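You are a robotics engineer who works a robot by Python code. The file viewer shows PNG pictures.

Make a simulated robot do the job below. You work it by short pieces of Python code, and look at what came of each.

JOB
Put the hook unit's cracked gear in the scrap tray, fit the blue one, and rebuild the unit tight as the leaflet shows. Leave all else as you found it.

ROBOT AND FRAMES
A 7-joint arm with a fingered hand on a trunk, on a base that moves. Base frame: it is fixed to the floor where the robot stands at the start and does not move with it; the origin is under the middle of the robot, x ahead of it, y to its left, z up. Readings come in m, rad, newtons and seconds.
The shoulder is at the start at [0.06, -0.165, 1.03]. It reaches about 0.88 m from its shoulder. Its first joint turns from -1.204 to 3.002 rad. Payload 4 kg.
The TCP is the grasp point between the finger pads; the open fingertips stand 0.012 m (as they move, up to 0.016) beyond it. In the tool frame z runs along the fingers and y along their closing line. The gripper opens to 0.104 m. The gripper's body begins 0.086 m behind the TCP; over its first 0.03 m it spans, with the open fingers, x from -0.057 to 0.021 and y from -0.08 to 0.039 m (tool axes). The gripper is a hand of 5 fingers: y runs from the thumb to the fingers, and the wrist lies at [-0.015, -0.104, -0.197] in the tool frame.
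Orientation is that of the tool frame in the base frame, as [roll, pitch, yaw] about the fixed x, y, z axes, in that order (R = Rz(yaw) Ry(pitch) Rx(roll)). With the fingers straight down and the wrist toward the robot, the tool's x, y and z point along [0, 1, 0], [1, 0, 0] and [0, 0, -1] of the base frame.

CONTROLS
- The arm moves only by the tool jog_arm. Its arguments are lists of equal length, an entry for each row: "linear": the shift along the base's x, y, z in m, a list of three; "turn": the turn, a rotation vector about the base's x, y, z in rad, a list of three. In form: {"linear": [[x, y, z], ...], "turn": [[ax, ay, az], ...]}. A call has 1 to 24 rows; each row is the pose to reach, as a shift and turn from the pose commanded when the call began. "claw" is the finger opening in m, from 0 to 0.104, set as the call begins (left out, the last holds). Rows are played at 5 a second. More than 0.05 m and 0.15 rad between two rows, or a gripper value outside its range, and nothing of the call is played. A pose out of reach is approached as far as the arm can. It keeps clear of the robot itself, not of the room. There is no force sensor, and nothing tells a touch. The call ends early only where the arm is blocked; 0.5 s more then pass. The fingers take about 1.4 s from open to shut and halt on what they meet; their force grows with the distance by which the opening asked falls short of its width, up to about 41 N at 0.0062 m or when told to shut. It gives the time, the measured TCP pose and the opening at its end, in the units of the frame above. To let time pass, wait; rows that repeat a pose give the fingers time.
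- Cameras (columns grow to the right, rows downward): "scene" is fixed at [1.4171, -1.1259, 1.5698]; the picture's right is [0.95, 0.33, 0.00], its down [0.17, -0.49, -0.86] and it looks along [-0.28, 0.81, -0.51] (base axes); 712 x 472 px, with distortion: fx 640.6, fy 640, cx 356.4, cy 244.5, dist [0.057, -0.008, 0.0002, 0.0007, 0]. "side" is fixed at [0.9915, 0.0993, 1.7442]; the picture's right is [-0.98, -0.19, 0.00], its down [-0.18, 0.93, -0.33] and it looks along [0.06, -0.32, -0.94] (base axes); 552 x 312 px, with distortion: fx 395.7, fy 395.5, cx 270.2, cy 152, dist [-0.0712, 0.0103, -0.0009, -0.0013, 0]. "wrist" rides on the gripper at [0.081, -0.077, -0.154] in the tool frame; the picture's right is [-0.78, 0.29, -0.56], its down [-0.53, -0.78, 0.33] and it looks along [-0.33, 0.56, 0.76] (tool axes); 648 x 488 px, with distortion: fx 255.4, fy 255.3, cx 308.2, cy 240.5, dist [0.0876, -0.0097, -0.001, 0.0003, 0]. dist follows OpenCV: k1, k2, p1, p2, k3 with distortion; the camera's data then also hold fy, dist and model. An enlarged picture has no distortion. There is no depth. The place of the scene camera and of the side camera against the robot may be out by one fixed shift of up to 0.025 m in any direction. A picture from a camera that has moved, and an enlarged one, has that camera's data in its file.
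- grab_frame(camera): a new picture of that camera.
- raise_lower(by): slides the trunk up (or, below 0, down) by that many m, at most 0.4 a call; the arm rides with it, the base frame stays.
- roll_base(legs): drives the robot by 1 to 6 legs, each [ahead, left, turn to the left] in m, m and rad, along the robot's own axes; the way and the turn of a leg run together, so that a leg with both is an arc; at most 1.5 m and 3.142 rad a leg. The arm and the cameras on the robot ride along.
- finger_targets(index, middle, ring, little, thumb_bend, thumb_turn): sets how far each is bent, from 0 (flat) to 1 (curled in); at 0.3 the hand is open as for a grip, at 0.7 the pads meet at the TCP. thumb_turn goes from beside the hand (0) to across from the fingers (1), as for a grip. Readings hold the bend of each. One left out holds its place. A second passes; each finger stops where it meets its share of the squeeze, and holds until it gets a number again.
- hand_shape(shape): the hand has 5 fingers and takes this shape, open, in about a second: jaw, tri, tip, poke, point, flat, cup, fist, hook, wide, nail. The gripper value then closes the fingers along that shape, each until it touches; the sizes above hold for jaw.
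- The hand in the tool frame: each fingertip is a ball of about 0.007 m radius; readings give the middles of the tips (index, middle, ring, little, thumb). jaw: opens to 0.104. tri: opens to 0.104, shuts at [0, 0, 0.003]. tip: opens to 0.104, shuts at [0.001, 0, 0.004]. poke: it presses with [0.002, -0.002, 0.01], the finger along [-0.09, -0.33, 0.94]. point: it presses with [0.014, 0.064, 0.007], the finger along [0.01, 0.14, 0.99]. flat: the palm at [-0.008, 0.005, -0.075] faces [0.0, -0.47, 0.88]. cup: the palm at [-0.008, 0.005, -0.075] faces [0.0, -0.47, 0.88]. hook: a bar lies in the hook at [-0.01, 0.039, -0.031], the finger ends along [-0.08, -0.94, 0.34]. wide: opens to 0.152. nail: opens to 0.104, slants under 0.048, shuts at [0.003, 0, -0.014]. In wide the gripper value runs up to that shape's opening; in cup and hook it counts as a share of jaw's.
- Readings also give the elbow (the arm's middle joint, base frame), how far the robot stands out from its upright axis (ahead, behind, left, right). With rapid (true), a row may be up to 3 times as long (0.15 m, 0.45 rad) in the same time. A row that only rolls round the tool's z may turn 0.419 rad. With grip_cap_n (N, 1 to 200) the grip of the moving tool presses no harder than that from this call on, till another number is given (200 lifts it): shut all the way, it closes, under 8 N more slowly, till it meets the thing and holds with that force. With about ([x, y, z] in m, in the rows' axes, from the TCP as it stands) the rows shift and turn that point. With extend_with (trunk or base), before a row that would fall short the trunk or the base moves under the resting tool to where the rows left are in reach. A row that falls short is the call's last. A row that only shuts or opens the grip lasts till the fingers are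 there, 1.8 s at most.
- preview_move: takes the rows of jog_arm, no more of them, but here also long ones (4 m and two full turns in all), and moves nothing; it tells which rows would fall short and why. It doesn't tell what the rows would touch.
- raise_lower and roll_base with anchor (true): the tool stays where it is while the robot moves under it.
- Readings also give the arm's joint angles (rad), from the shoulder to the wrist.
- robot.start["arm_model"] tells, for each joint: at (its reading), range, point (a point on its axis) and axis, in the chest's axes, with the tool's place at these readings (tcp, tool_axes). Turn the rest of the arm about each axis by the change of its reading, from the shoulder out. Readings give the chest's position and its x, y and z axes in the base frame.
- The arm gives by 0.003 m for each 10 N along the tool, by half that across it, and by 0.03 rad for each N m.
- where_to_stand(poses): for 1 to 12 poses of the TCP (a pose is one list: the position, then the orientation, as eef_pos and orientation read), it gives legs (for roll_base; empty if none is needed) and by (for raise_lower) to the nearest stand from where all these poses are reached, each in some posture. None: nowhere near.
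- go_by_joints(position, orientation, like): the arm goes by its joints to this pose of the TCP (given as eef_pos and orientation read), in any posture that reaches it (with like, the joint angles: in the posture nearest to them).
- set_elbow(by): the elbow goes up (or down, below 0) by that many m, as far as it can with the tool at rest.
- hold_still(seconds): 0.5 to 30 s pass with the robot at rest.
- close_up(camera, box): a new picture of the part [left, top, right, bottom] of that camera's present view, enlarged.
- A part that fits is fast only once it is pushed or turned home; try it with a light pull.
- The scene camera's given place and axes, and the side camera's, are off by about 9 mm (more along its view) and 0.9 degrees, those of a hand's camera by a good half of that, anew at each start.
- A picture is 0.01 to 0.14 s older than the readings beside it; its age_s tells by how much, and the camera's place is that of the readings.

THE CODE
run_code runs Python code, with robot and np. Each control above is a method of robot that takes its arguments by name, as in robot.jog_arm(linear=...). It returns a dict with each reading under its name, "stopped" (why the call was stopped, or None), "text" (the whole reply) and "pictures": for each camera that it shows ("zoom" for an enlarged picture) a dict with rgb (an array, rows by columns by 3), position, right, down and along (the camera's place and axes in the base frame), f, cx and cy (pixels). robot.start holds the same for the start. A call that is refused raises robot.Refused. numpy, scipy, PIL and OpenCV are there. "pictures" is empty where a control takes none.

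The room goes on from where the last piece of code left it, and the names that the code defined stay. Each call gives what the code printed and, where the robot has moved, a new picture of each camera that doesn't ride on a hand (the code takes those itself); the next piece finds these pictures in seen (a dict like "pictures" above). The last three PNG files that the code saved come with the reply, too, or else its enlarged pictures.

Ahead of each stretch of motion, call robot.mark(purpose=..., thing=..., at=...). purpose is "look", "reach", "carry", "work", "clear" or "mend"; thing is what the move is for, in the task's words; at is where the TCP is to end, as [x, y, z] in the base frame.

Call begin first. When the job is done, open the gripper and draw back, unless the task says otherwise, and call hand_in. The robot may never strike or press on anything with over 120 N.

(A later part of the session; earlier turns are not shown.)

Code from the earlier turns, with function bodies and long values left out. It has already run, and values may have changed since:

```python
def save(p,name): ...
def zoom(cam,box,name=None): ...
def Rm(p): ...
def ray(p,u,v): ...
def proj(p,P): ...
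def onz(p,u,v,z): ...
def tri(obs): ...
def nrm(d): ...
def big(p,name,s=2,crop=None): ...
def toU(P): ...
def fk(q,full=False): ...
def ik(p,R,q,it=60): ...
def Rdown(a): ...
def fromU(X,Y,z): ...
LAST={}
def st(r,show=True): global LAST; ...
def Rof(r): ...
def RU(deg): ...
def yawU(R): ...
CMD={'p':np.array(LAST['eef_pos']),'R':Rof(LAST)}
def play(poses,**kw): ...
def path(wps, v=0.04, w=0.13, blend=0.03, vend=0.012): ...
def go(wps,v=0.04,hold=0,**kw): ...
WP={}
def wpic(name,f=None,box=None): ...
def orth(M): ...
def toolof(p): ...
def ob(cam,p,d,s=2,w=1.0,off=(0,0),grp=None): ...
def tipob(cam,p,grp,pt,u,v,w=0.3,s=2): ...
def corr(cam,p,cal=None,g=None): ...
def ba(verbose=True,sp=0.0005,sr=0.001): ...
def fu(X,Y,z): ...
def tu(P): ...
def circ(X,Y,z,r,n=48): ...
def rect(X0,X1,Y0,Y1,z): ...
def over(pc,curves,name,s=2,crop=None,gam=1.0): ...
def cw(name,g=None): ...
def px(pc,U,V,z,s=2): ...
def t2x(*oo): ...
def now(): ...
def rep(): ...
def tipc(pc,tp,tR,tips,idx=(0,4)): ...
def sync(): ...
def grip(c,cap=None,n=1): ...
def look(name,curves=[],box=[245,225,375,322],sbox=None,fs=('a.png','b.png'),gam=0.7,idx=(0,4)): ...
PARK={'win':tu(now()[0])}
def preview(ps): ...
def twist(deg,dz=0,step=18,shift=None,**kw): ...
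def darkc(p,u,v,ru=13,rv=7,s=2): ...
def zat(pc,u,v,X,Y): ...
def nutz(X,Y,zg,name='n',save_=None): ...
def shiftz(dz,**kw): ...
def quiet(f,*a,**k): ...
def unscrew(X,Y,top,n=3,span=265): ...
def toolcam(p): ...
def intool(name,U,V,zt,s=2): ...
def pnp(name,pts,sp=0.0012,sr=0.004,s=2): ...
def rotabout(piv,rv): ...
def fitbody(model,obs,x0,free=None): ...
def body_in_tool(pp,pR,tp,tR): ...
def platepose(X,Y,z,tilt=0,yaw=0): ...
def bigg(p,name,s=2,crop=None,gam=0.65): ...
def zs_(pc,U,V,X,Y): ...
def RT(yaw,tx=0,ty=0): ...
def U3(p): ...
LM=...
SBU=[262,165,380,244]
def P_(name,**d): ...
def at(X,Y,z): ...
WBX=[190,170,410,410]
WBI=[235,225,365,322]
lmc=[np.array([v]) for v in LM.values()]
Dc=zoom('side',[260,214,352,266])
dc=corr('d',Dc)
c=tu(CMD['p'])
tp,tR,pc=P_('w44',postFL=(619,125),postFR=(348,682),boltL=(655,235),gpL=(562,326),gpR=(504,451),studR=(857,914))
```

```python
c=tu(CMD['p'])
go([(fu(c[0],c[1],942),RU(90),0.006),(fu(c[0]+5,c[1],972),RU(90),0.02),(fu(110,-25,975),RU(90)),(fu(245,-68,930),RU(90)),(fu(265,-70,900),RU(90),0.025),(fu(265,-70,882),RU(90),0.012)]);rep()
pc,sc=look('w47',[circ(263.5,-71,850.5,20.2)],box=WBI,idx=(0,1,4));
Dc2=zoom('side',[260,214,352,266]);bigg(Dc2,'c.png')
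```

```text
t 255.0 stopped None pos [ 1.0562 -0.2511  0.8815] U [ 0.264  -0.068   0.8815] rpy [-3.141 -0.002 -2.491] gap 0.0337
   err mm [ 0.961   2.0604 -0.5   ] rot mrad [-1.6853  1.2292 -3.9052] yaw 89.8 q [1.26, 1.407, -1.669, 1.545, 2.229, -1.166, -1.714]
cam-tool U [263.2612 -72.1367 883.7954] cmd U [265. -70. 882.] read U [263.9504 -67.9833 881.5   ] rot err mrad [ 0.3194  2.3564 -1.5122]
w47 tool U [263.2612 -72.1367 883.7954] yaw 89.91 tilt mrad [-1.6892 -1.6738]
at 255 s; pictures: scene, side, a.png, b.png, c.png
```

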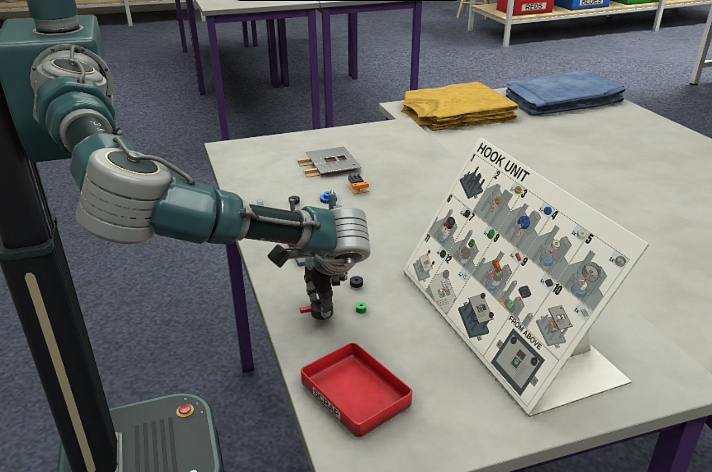

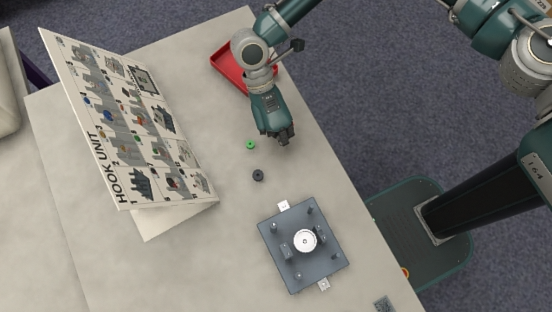

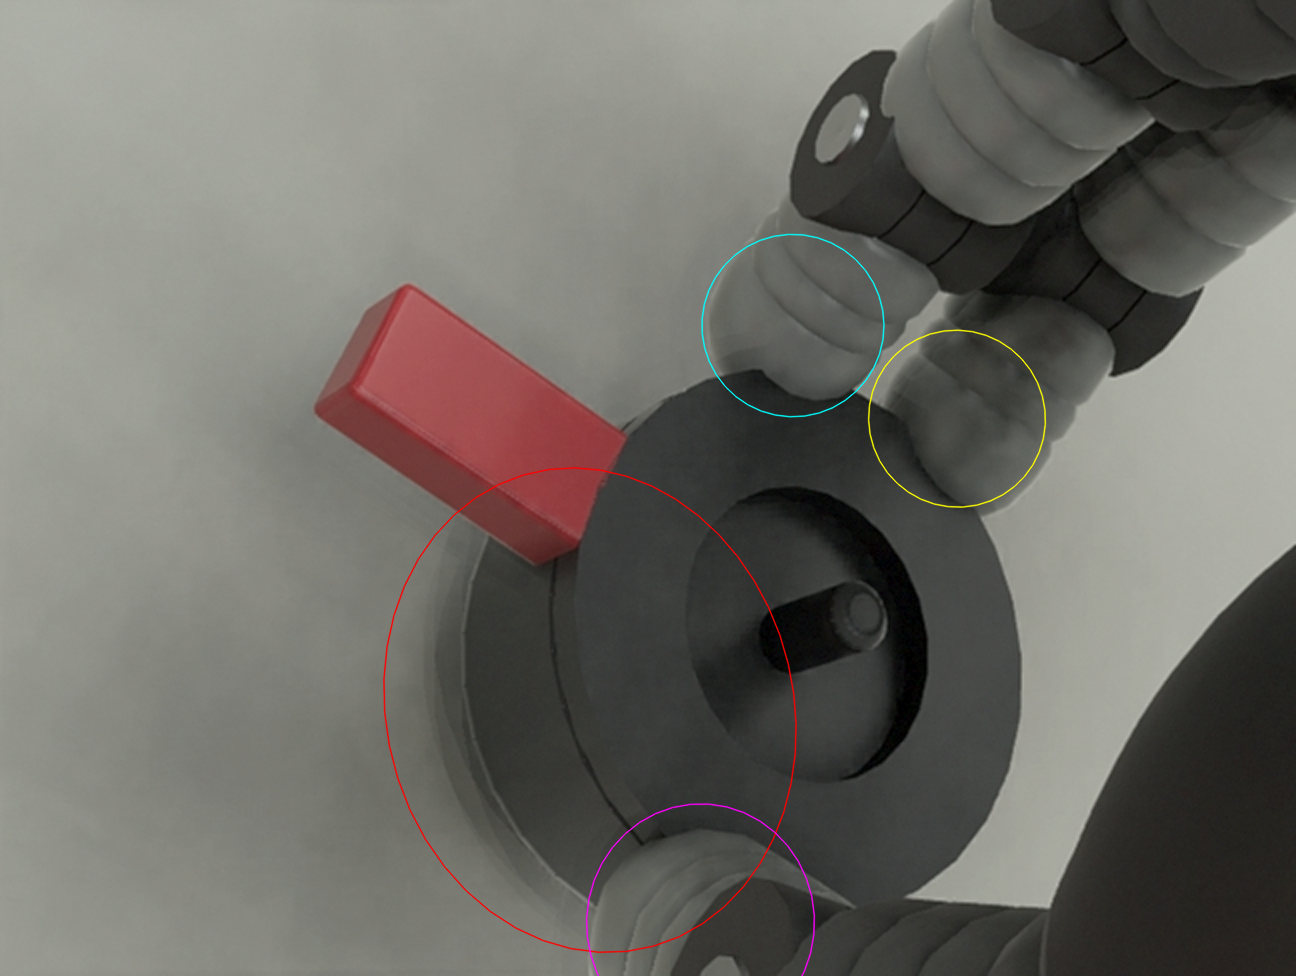

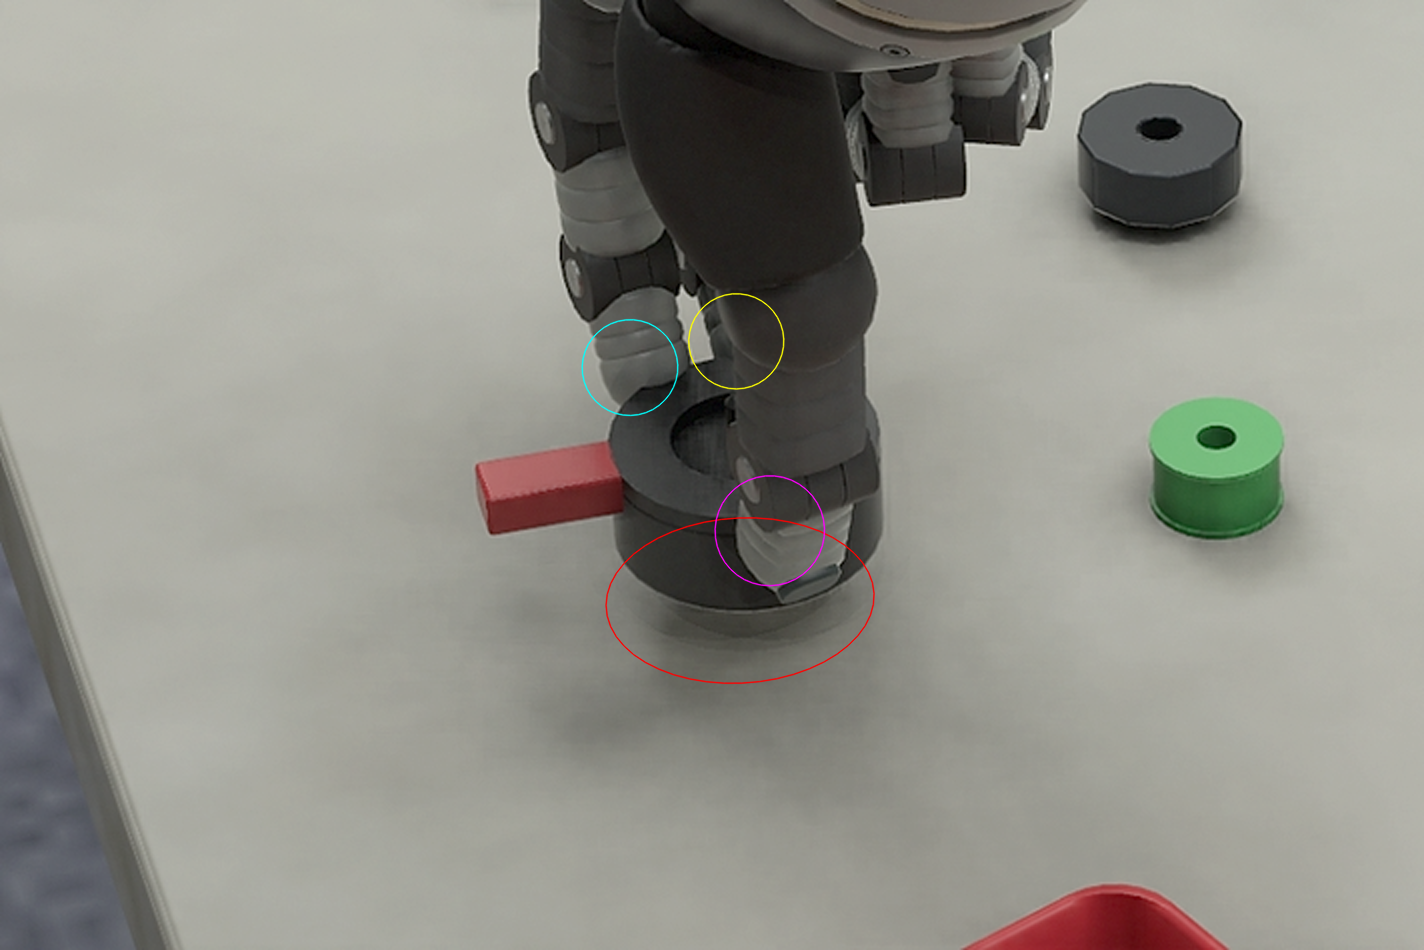

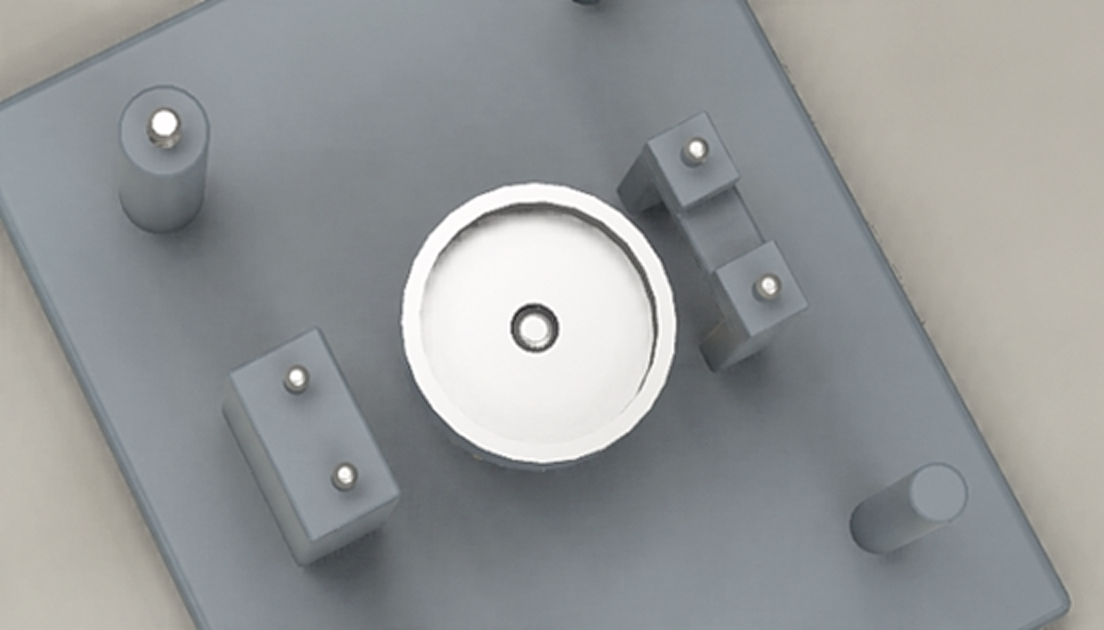

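```python
go([(fu(265,-70,872),RU(90),0.01),(fu(265,-70,867.7),RU(90),0.004)],v=0.01);rep()
PARK['case']=tu(CMD['p'])
robot.mark(purpose='clear',thing='bobbin case',at=list(map(float,fu(265,-70,900))))
grip(0.056)
wpic('w48',box=WBI);big(WP['w48'],'c.png')
robot.mark(purpose='reach',thing='hook cup',at=list(map(float,fu(0,0,908))))
go([(fu(265,-70,898),RU(90),0.02),(fu(215,-60,950),RU(90)),(fu(90,-15,975),RU(90)),(at(10,0,970),RU(90),0.03),(at(0.3,0.2,950),RU(90),0.02),(at(0.3,0.2,926),RU(90),0.012)],claw=0.062);rep()
del LM['bob'];lmc=[np.array([v]) for v in LM.values()]
pc,sc=look('w49',lmc+[circ(0,0,910.3,24)],box=WBX,sbox=SBU,idx=(0,1,4));
```

```text
t 255.9 stopped None pos [ 1.0558 -0.2504  0.8687] U [ 0.2632 -0.0679  0.8687] rpy [ 3.14   0.    -2.491] gap 0.0343
   err mm [0.561  2.7604 1.    ] rot mrad [ 1.2654  0.9671 -3.9058] yaw 89.8 q [1.234, 1.389, -1.672, 1.522, 2.239, -1.145, -1.738]
cam-tool U [262.3716 -70.1517 870.0808] cmd U [265.  -70.  867.7] read U [263.1515 -67.8745 868.7   ] rot err mrad [ 1.1077  2.4684 -1.9665]
t 257.7 stopped None pos [ 1.0551 -0.2521  0.8658] U [ 0.2641 -0.0695  0.8658] rpy [-3.141 -0.002 -2.491] gap 0.0551
   err mm [-0.139   1.0604 -1.9   ] rot mrad [-1.6853  1.2292 -3.9052] yaw 89.8 q [1.23, 1.389, -1.674, 1.52, 2.239, -1.14, -1.742]
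   tips [  8.9  35.4   4.2  -8.6  34.8   3.  -24.6  -6.7 -56.1 -37.2  -6.7 -62.7   0.1 -36.    3.3]
t 260.9 stopped None pos [ 0.9516 -0.0027  0.9234] U [0.0032 0.0002 0.9234] rpy [-3.141 -0.003 -2.491] gap 0.0594
   err mm [ 0.7758  0.1436 -2.4591] rot mrad [-2.2925  2.0238 -3.9049] yaw 89.8 q [1.379, 0.962, -1.648, 1.78, 1.939, -0.93, -0.963]
cam-tool U [  1.7373  -2.862  925.285 ] cmd U [  2.8466  -0.4546 925.8591] read U [  3.205    0.2483 923.4   ] rot err mrad [-0.5682  3.0731 -2.0973]
w49 tool U [  1.7373  -2.862  925.285 ] yaw 89.88 tilt mrad [-1.4229 -2.7825]
at 261 s; pictures: scene, side, c.png, a.png, b.png
```

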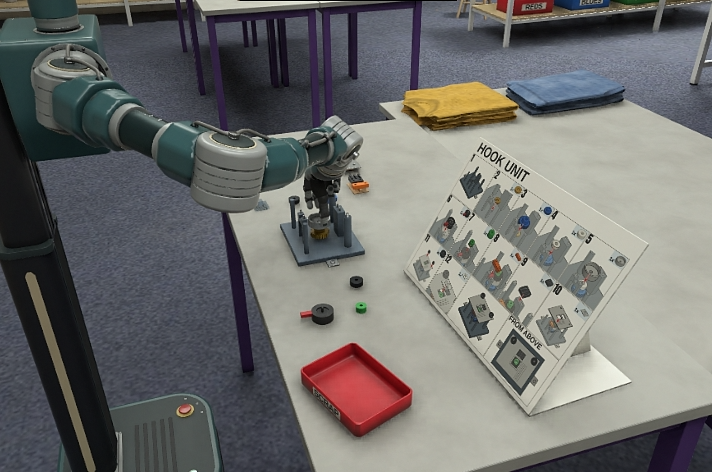

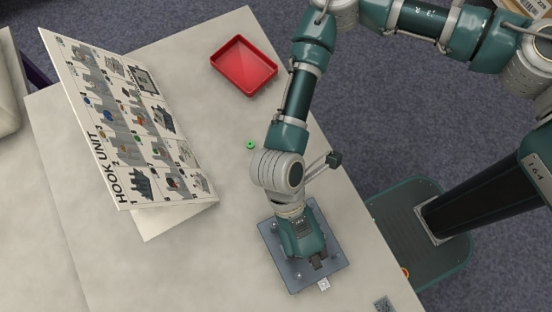

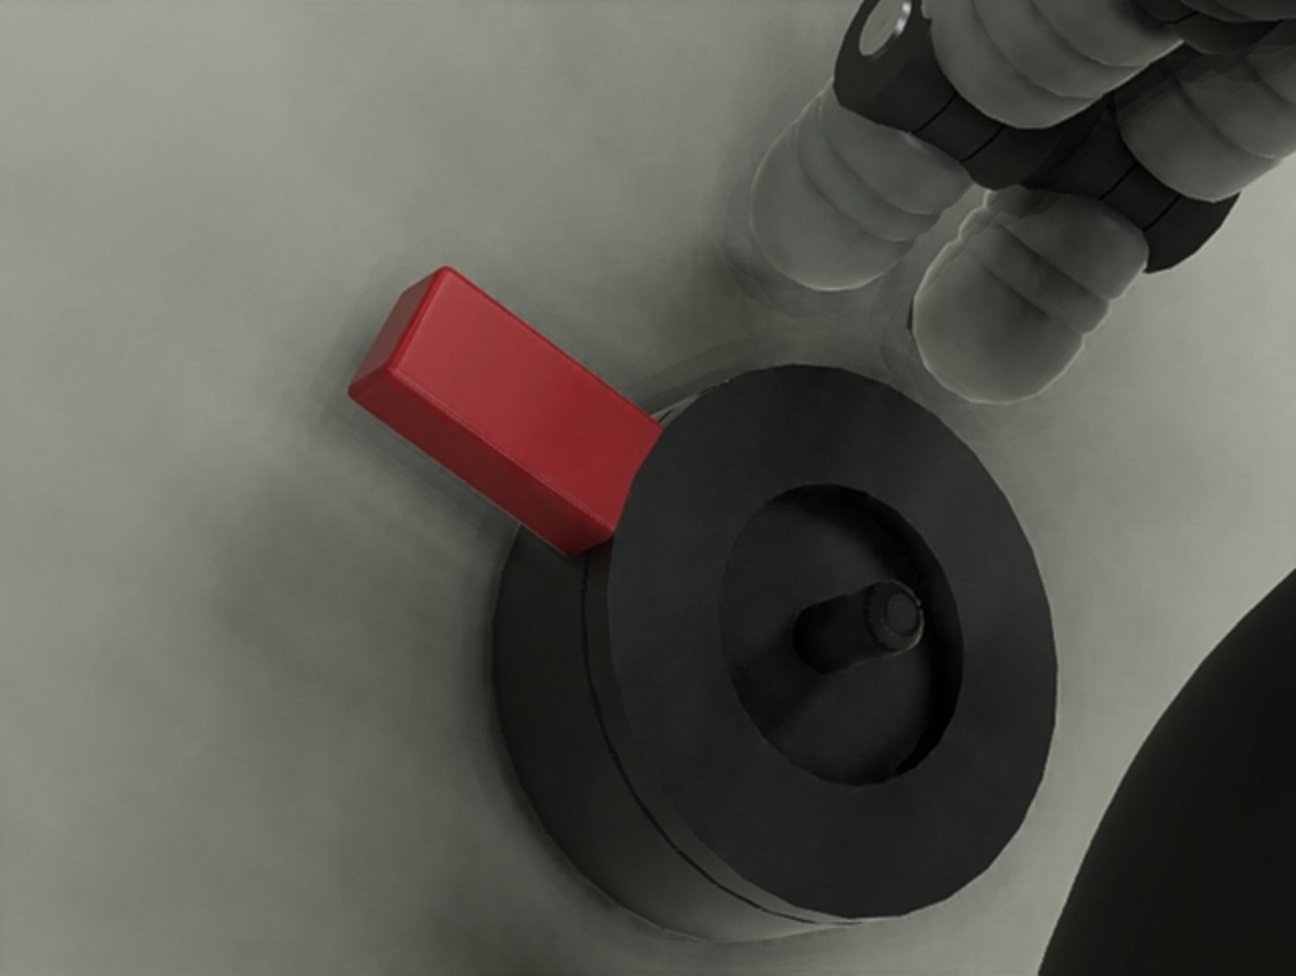

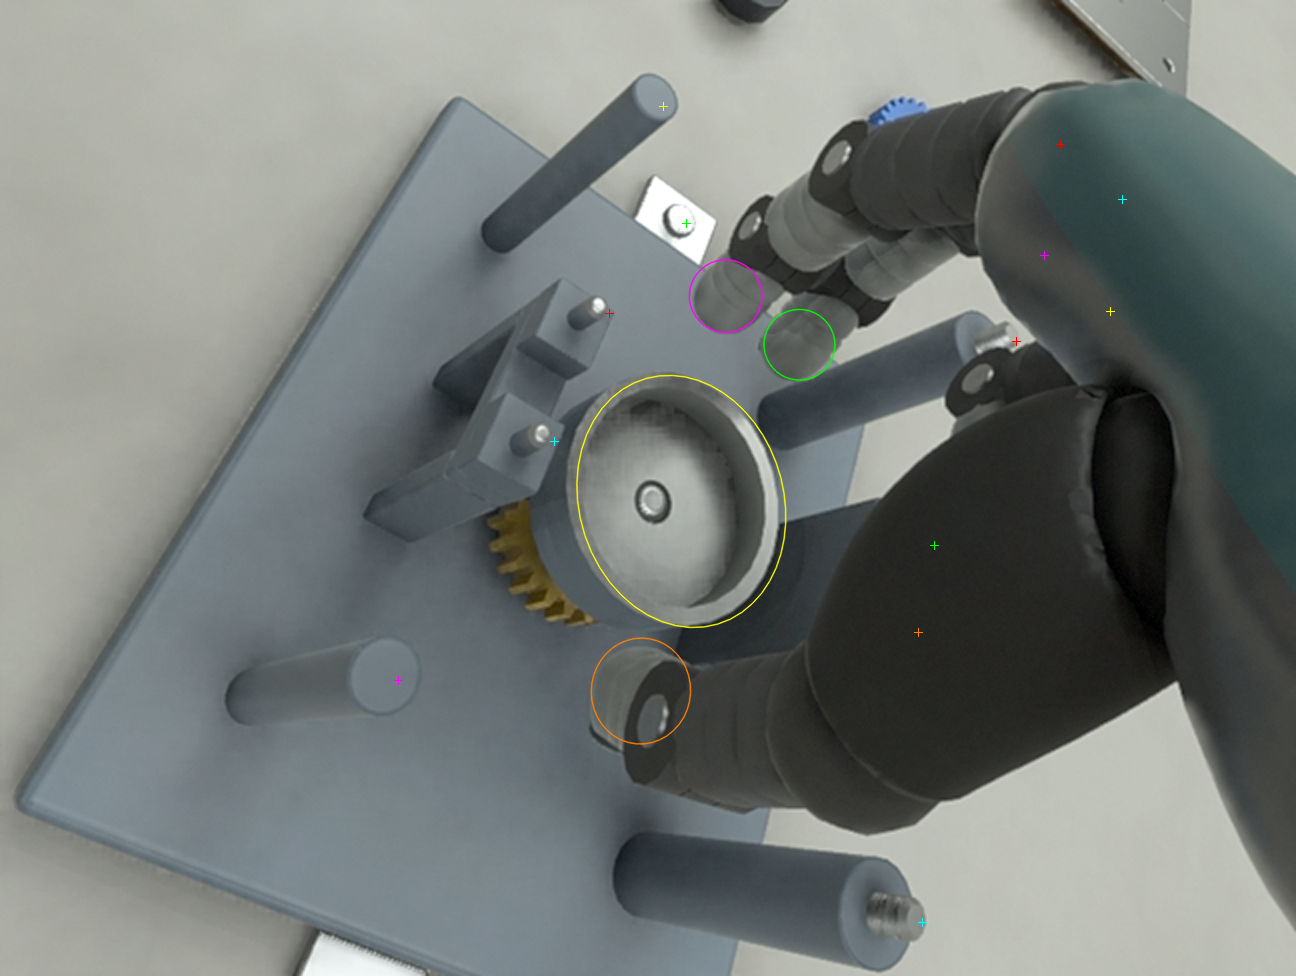

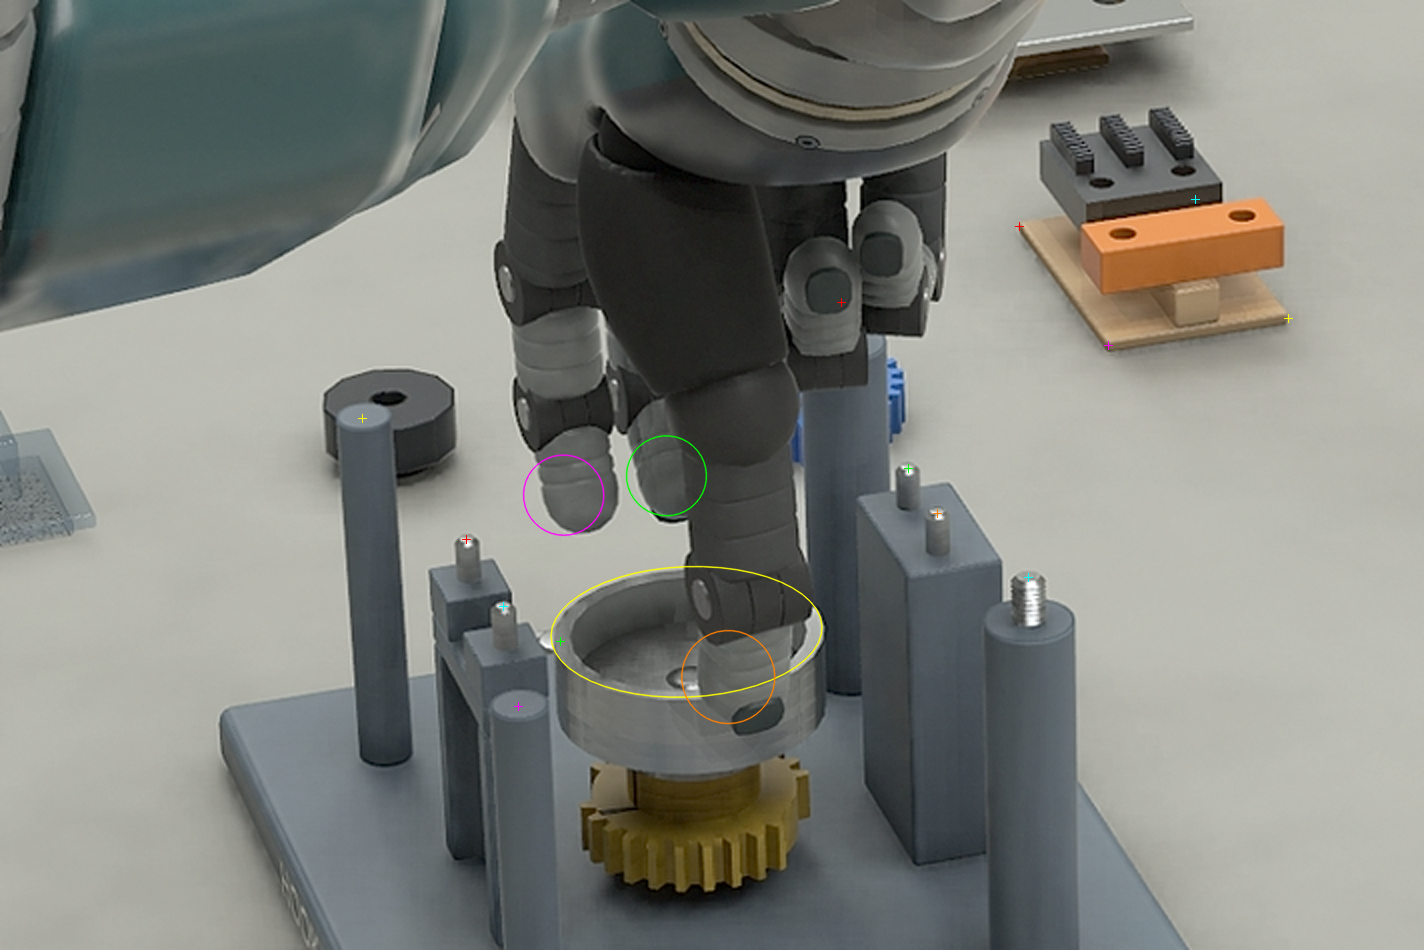

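```python
names=['fu','tu','at','RU','RT','go','play','grip','twist','shiftz','rotabout','preview','quiet','unscrew','rep','now','st','look','wpic','zoom','big','bigg','over','circ','rect','corr','cw','pnp','P_','lmc','t2x','px','zs_','zat','intool','fitbody','body_in_tool','darkc','nutz','platepose']
tp,tR,pc=P_('w49',postFL=(654,99),postFR=(385,676),boltL=(679,220),gpL=(598,306),gpR=(543,434),studR=(913,918))
print(t2x((pc,652,499),(corr('s',WP['w49s']),690,680)))
print(px(pc,652,499,902.5))
print(np.array(LAST['fingertips'])*1000)
over(pc,[circ(0,0,910.3,24),circ(0,0,902.5,3)]+tipc(pc,tp,tR,LAST['fingertips'],(0,1,4)),'a.png',gam=0.7)
sc=corr('s',WP['w49s']);over(sc,[circ(0,0,910.3,24),circ(0,0,902.5,3)]+tipc(sc,tp,tR,LAST['fingertips'],(0,1,4)),'b.png',gam=0.7)
p=robot.grab_frame(camera='scene')['pictures']['scene'];big(p,'c.png')
```

```text
pnp w49 tool U [  1.5668  -0.6922 925.1224] yaw 89.8 tilt [-2.5 -2.6] vs cmd [-1.2798 -0.2375 -0.7367] res [-0.   0.  -0.2 -0.6  0.1 -0.3  0.5  0.5 -0.1  0.5  0.1  0. ]
(array([ -0.7492,   0.4837, 899.7371]), array([0.02, 0.02]))
[  0.5479  -0.8948 902.5   ]
[[  9.7  37.6   3.6]
 [ -9.6  38.1   3.2]
 [-24.9  -7.2 -54.2]
 [-36.   -8.  -62.1]
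 [  0.1 -37.8   2.9]]
at 261 s; pictures: a.png, b.png, c.png
```

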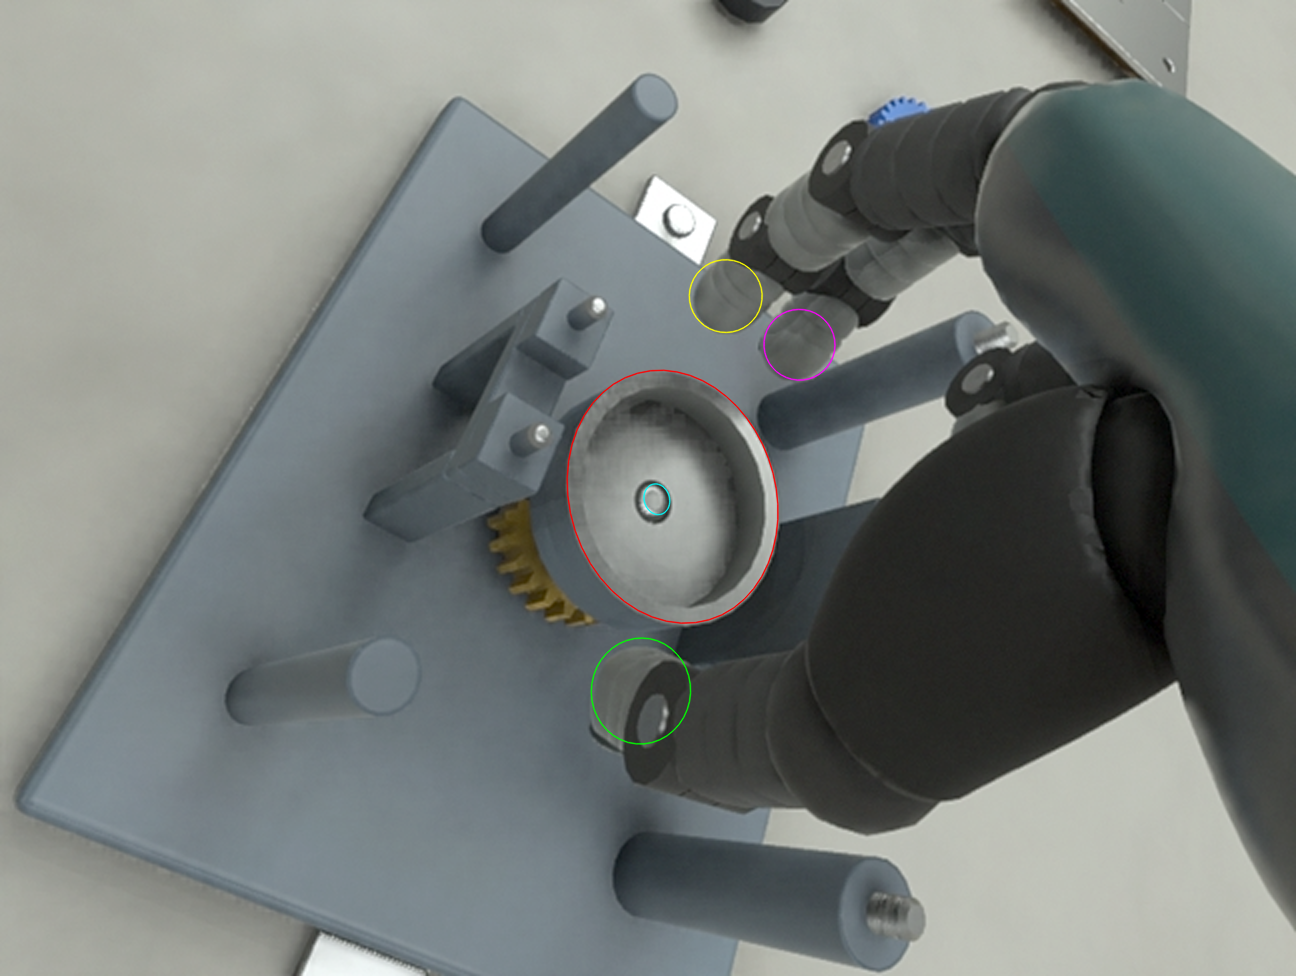

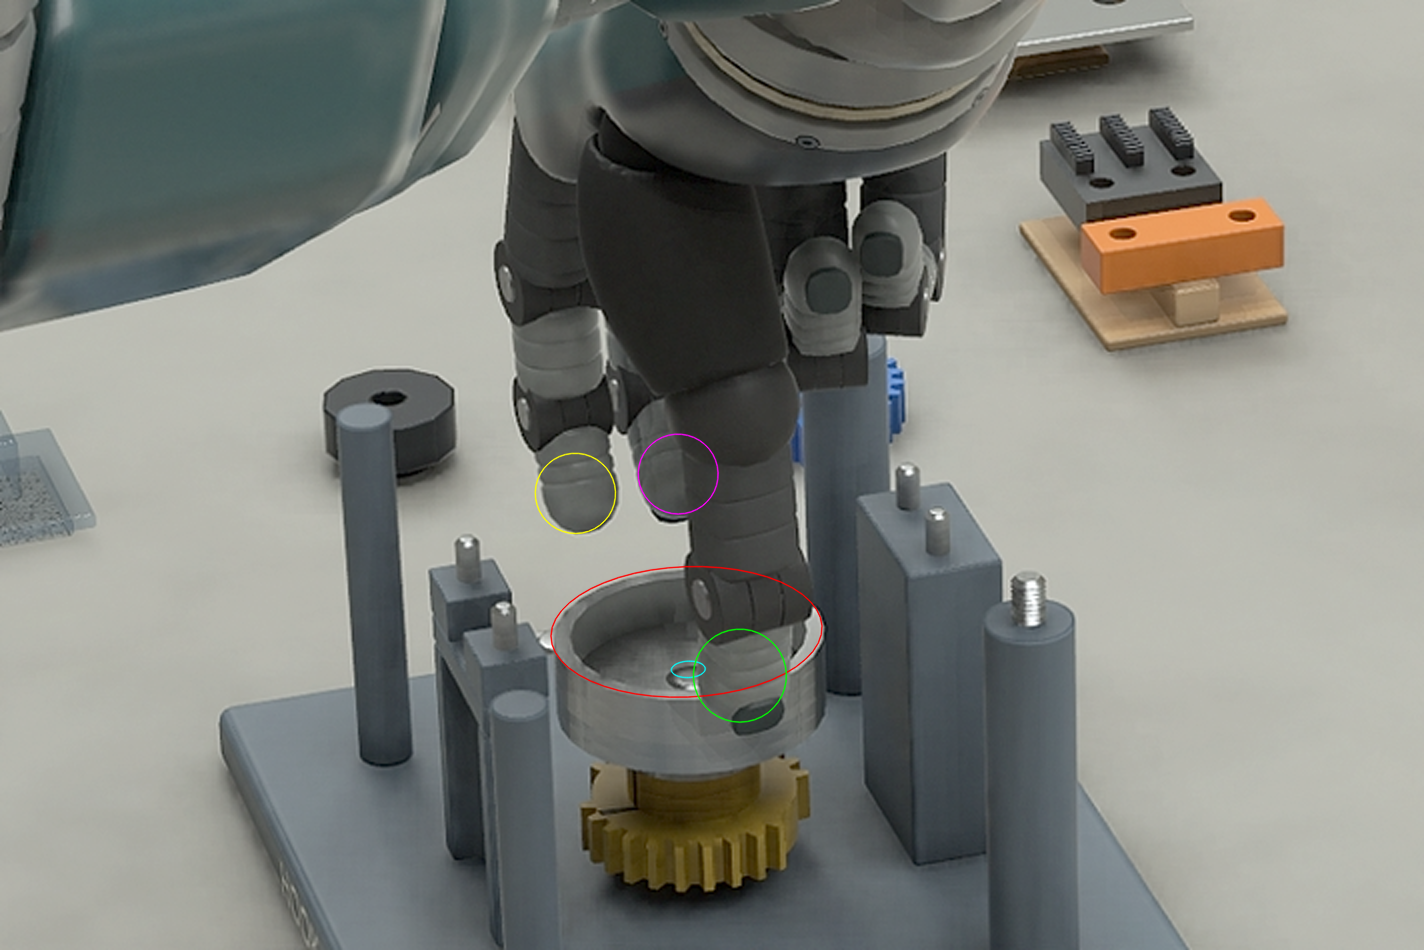

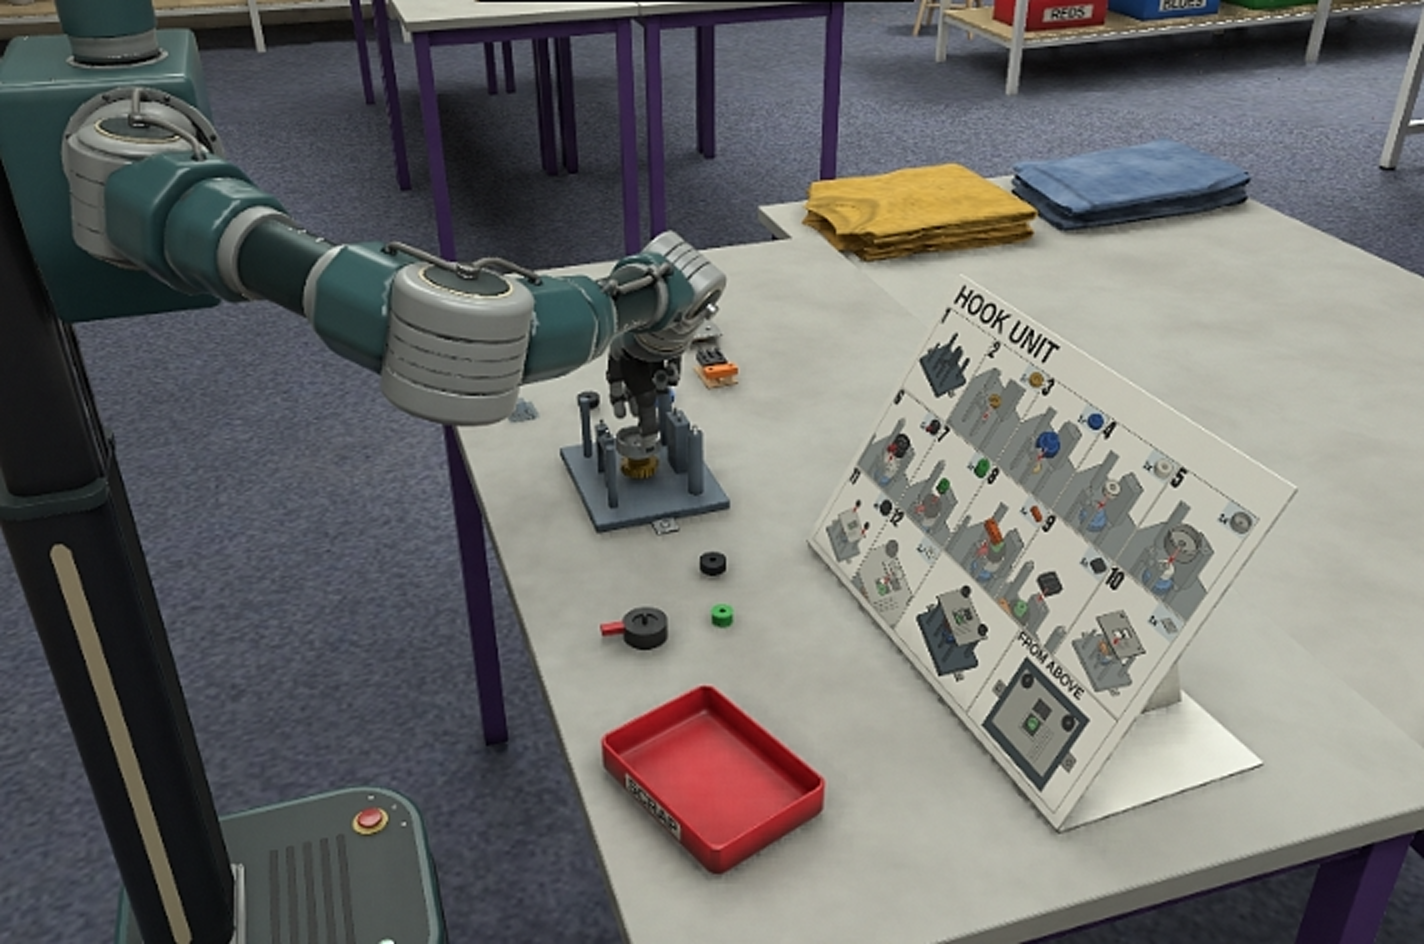

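```python
robot.mark(purpose='reach',thing='hook cup',at=[float(a) for a in fu(0,0,908)])
go([(fu(1.3,-0.1,908.3),RU(90))],v=0.012)
grip(0.0,cap=8)
pc,sc=look('w50',[circ(0,0,910.3,24),circ(0,0,900,3)],box=WBX,sbox=SBU,idx=(0,1,4))
```

```text
t 261.7 stopped None pos [ 0.9496 -0.0004  0.9067] U [0.0002 0.0001 0.9067] rpy [-3.141 -0.002 -2.491] gap 0.0594
   err mm [-0.564   1.0007 -1.6   ] rot mrad [-1.6853  1.2292 -3.9052] yaw 89.8 q [1.344, 0.944, -1.653, 1.759, 1.923, -0.904, -0.977]
t 263.1 stopped None pos [ 0.9495 -0.0003  0.9072] U [0.     0.     0.9072] rpy [-3.141 -0.002 -2.491] gap 0.0422
   err mm [-0.664   1.1007 -1.1   ] rot mrad [-1.6853  1.2292 -3.9052] yaw 89.8 q [1.346, 0.946, -1.653, 1.761, 1.923, -0.904, -0.977]
   tips [  7.8  26.9   3.7  -8.7  27.1   4.4 -25.4  -6.8 -56.5 -35.6  -8.7 -62.9   0.2 -31.1   2.9]
w50 tool U [ -1.1235  -2.6971 908.1842] yaw 89.83 tilt mrad [-0.9719 -2.3556]
at 263 s; pictures: scene, side, a.png, b.png
```

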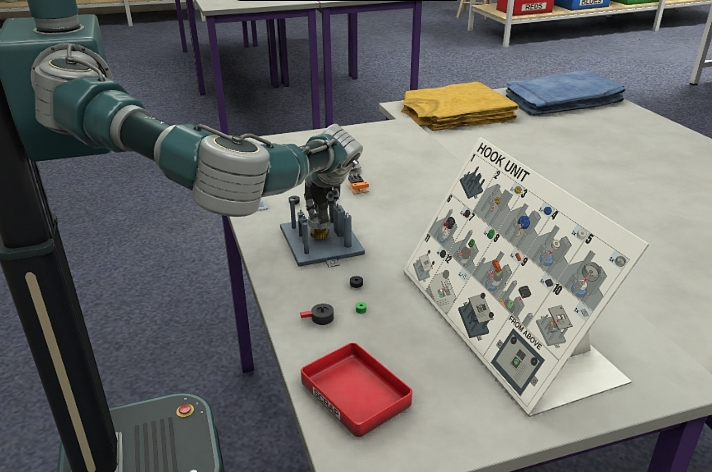

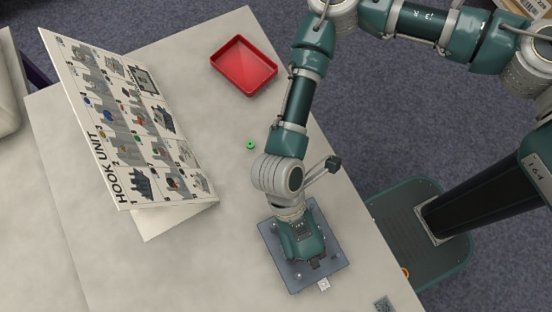

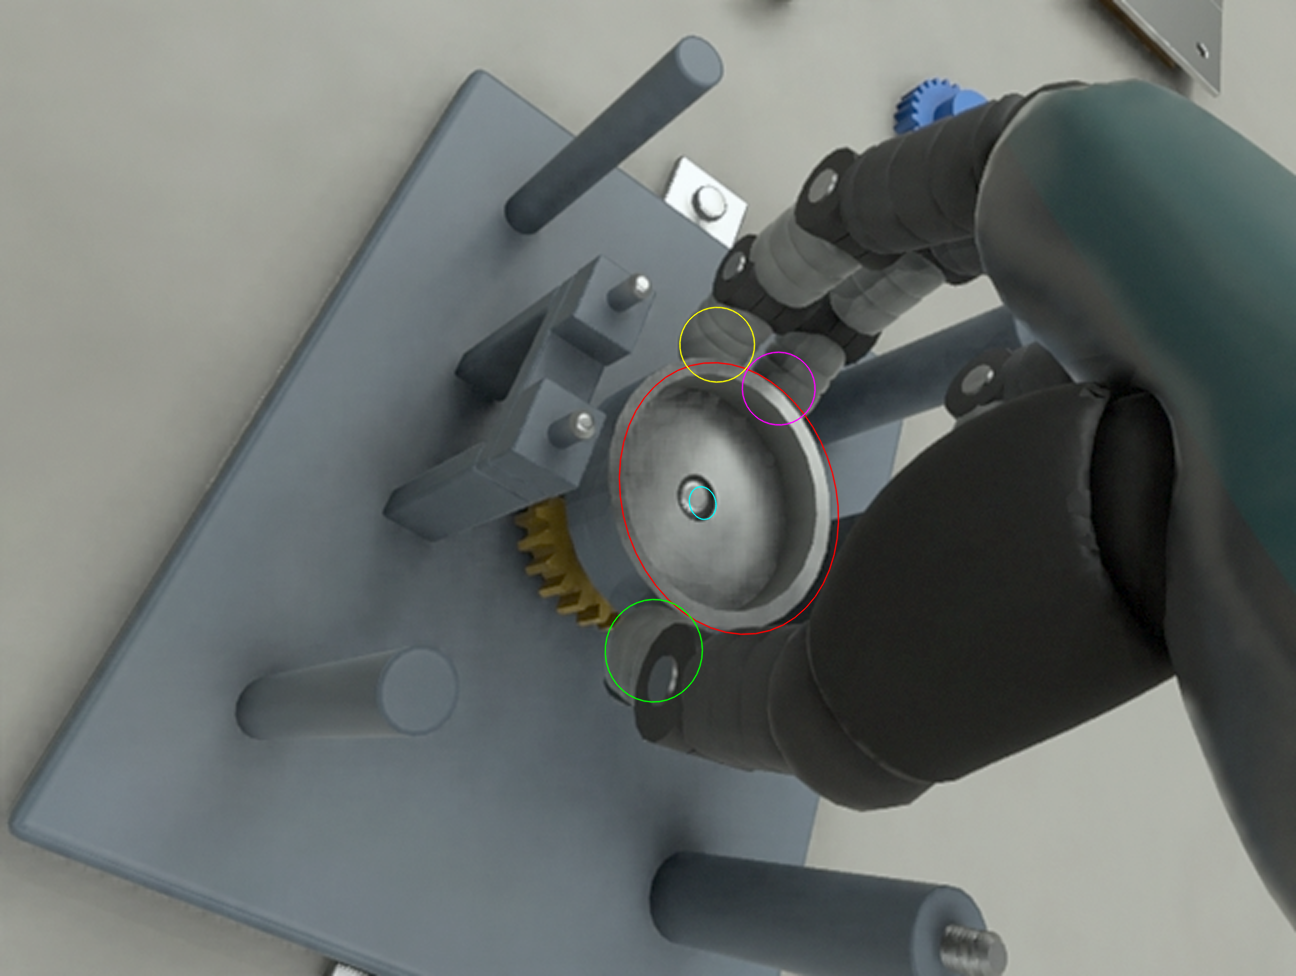

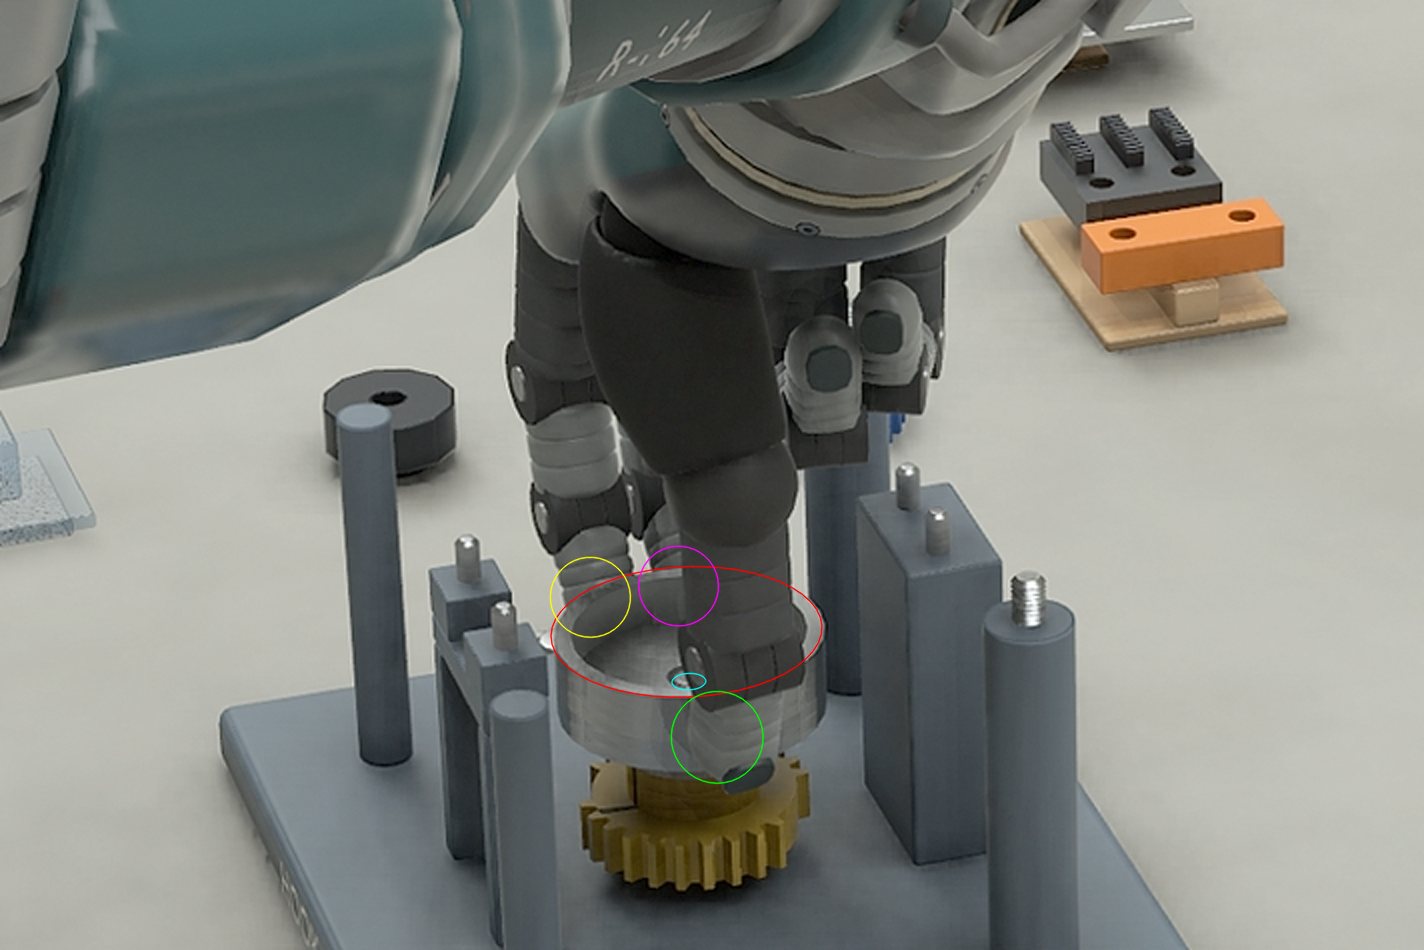

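```python
tp,tR,pc=P_('w50',postFL=(698,62),postFR=(418,690),boltL=(709,202),gpL=(642,285),gpR=(583,425),studR=(993,958))
print(t2x((pc,697,496),(corr('s',WP['w49s']),688,680)))
GRIP={'cup':tu(CMD['p'])}
robot.mark(purpose='carry',thing='hook cup',at=[float(a) for a in fu(178,-70,864)])
go([(fu(1.3,-0.1,922),RU(90),0.008),(fu(1.3,-0.1,962),RU(90))],v=0.03)
pc,sc=look('w51',[circ(0,0,894.7,12.5),circ(0,0,900,3)],box=WBX,sbox=SBU,idx=(0,1,4))
```

```text
pnp w50 tool U [ -1.6405   0.0647 907.9438] yaw 89.86 tilt [-1.6 -1.3] vs cmd [-2.9405  0.1647 -0.3562] res [-0.   0.5 -0.8  0.3  0.2 -0.1  0.2  0.4  0.7 -0.4  0.2 -0.6]
(array([ -0.7712,   0.5517, 900.0684]), array([0.49, 0.49]))
t 264.6 stopped None pos [0.9497 0.0023 0.9613] U [-0.0019  0.0018  0.9613] rpy [-3.141 -0.002 -2.491] gap 0.0405
   err mm [-0.464   3.7007 -0.7   ] rot mrad [-1.6853  1.2292 -3.9052] yaw 89.8 q [1.443, 0.972, -1.625, 1.81, 1.962, -0.986, -0.911]
w51 tool U [ -0.7651  -1.4993 962.0843] yaw 89.94 tilt mrad [-0.8388 -0.9963]
at 265 s; pictures: scene, side, a.png, b.png
```

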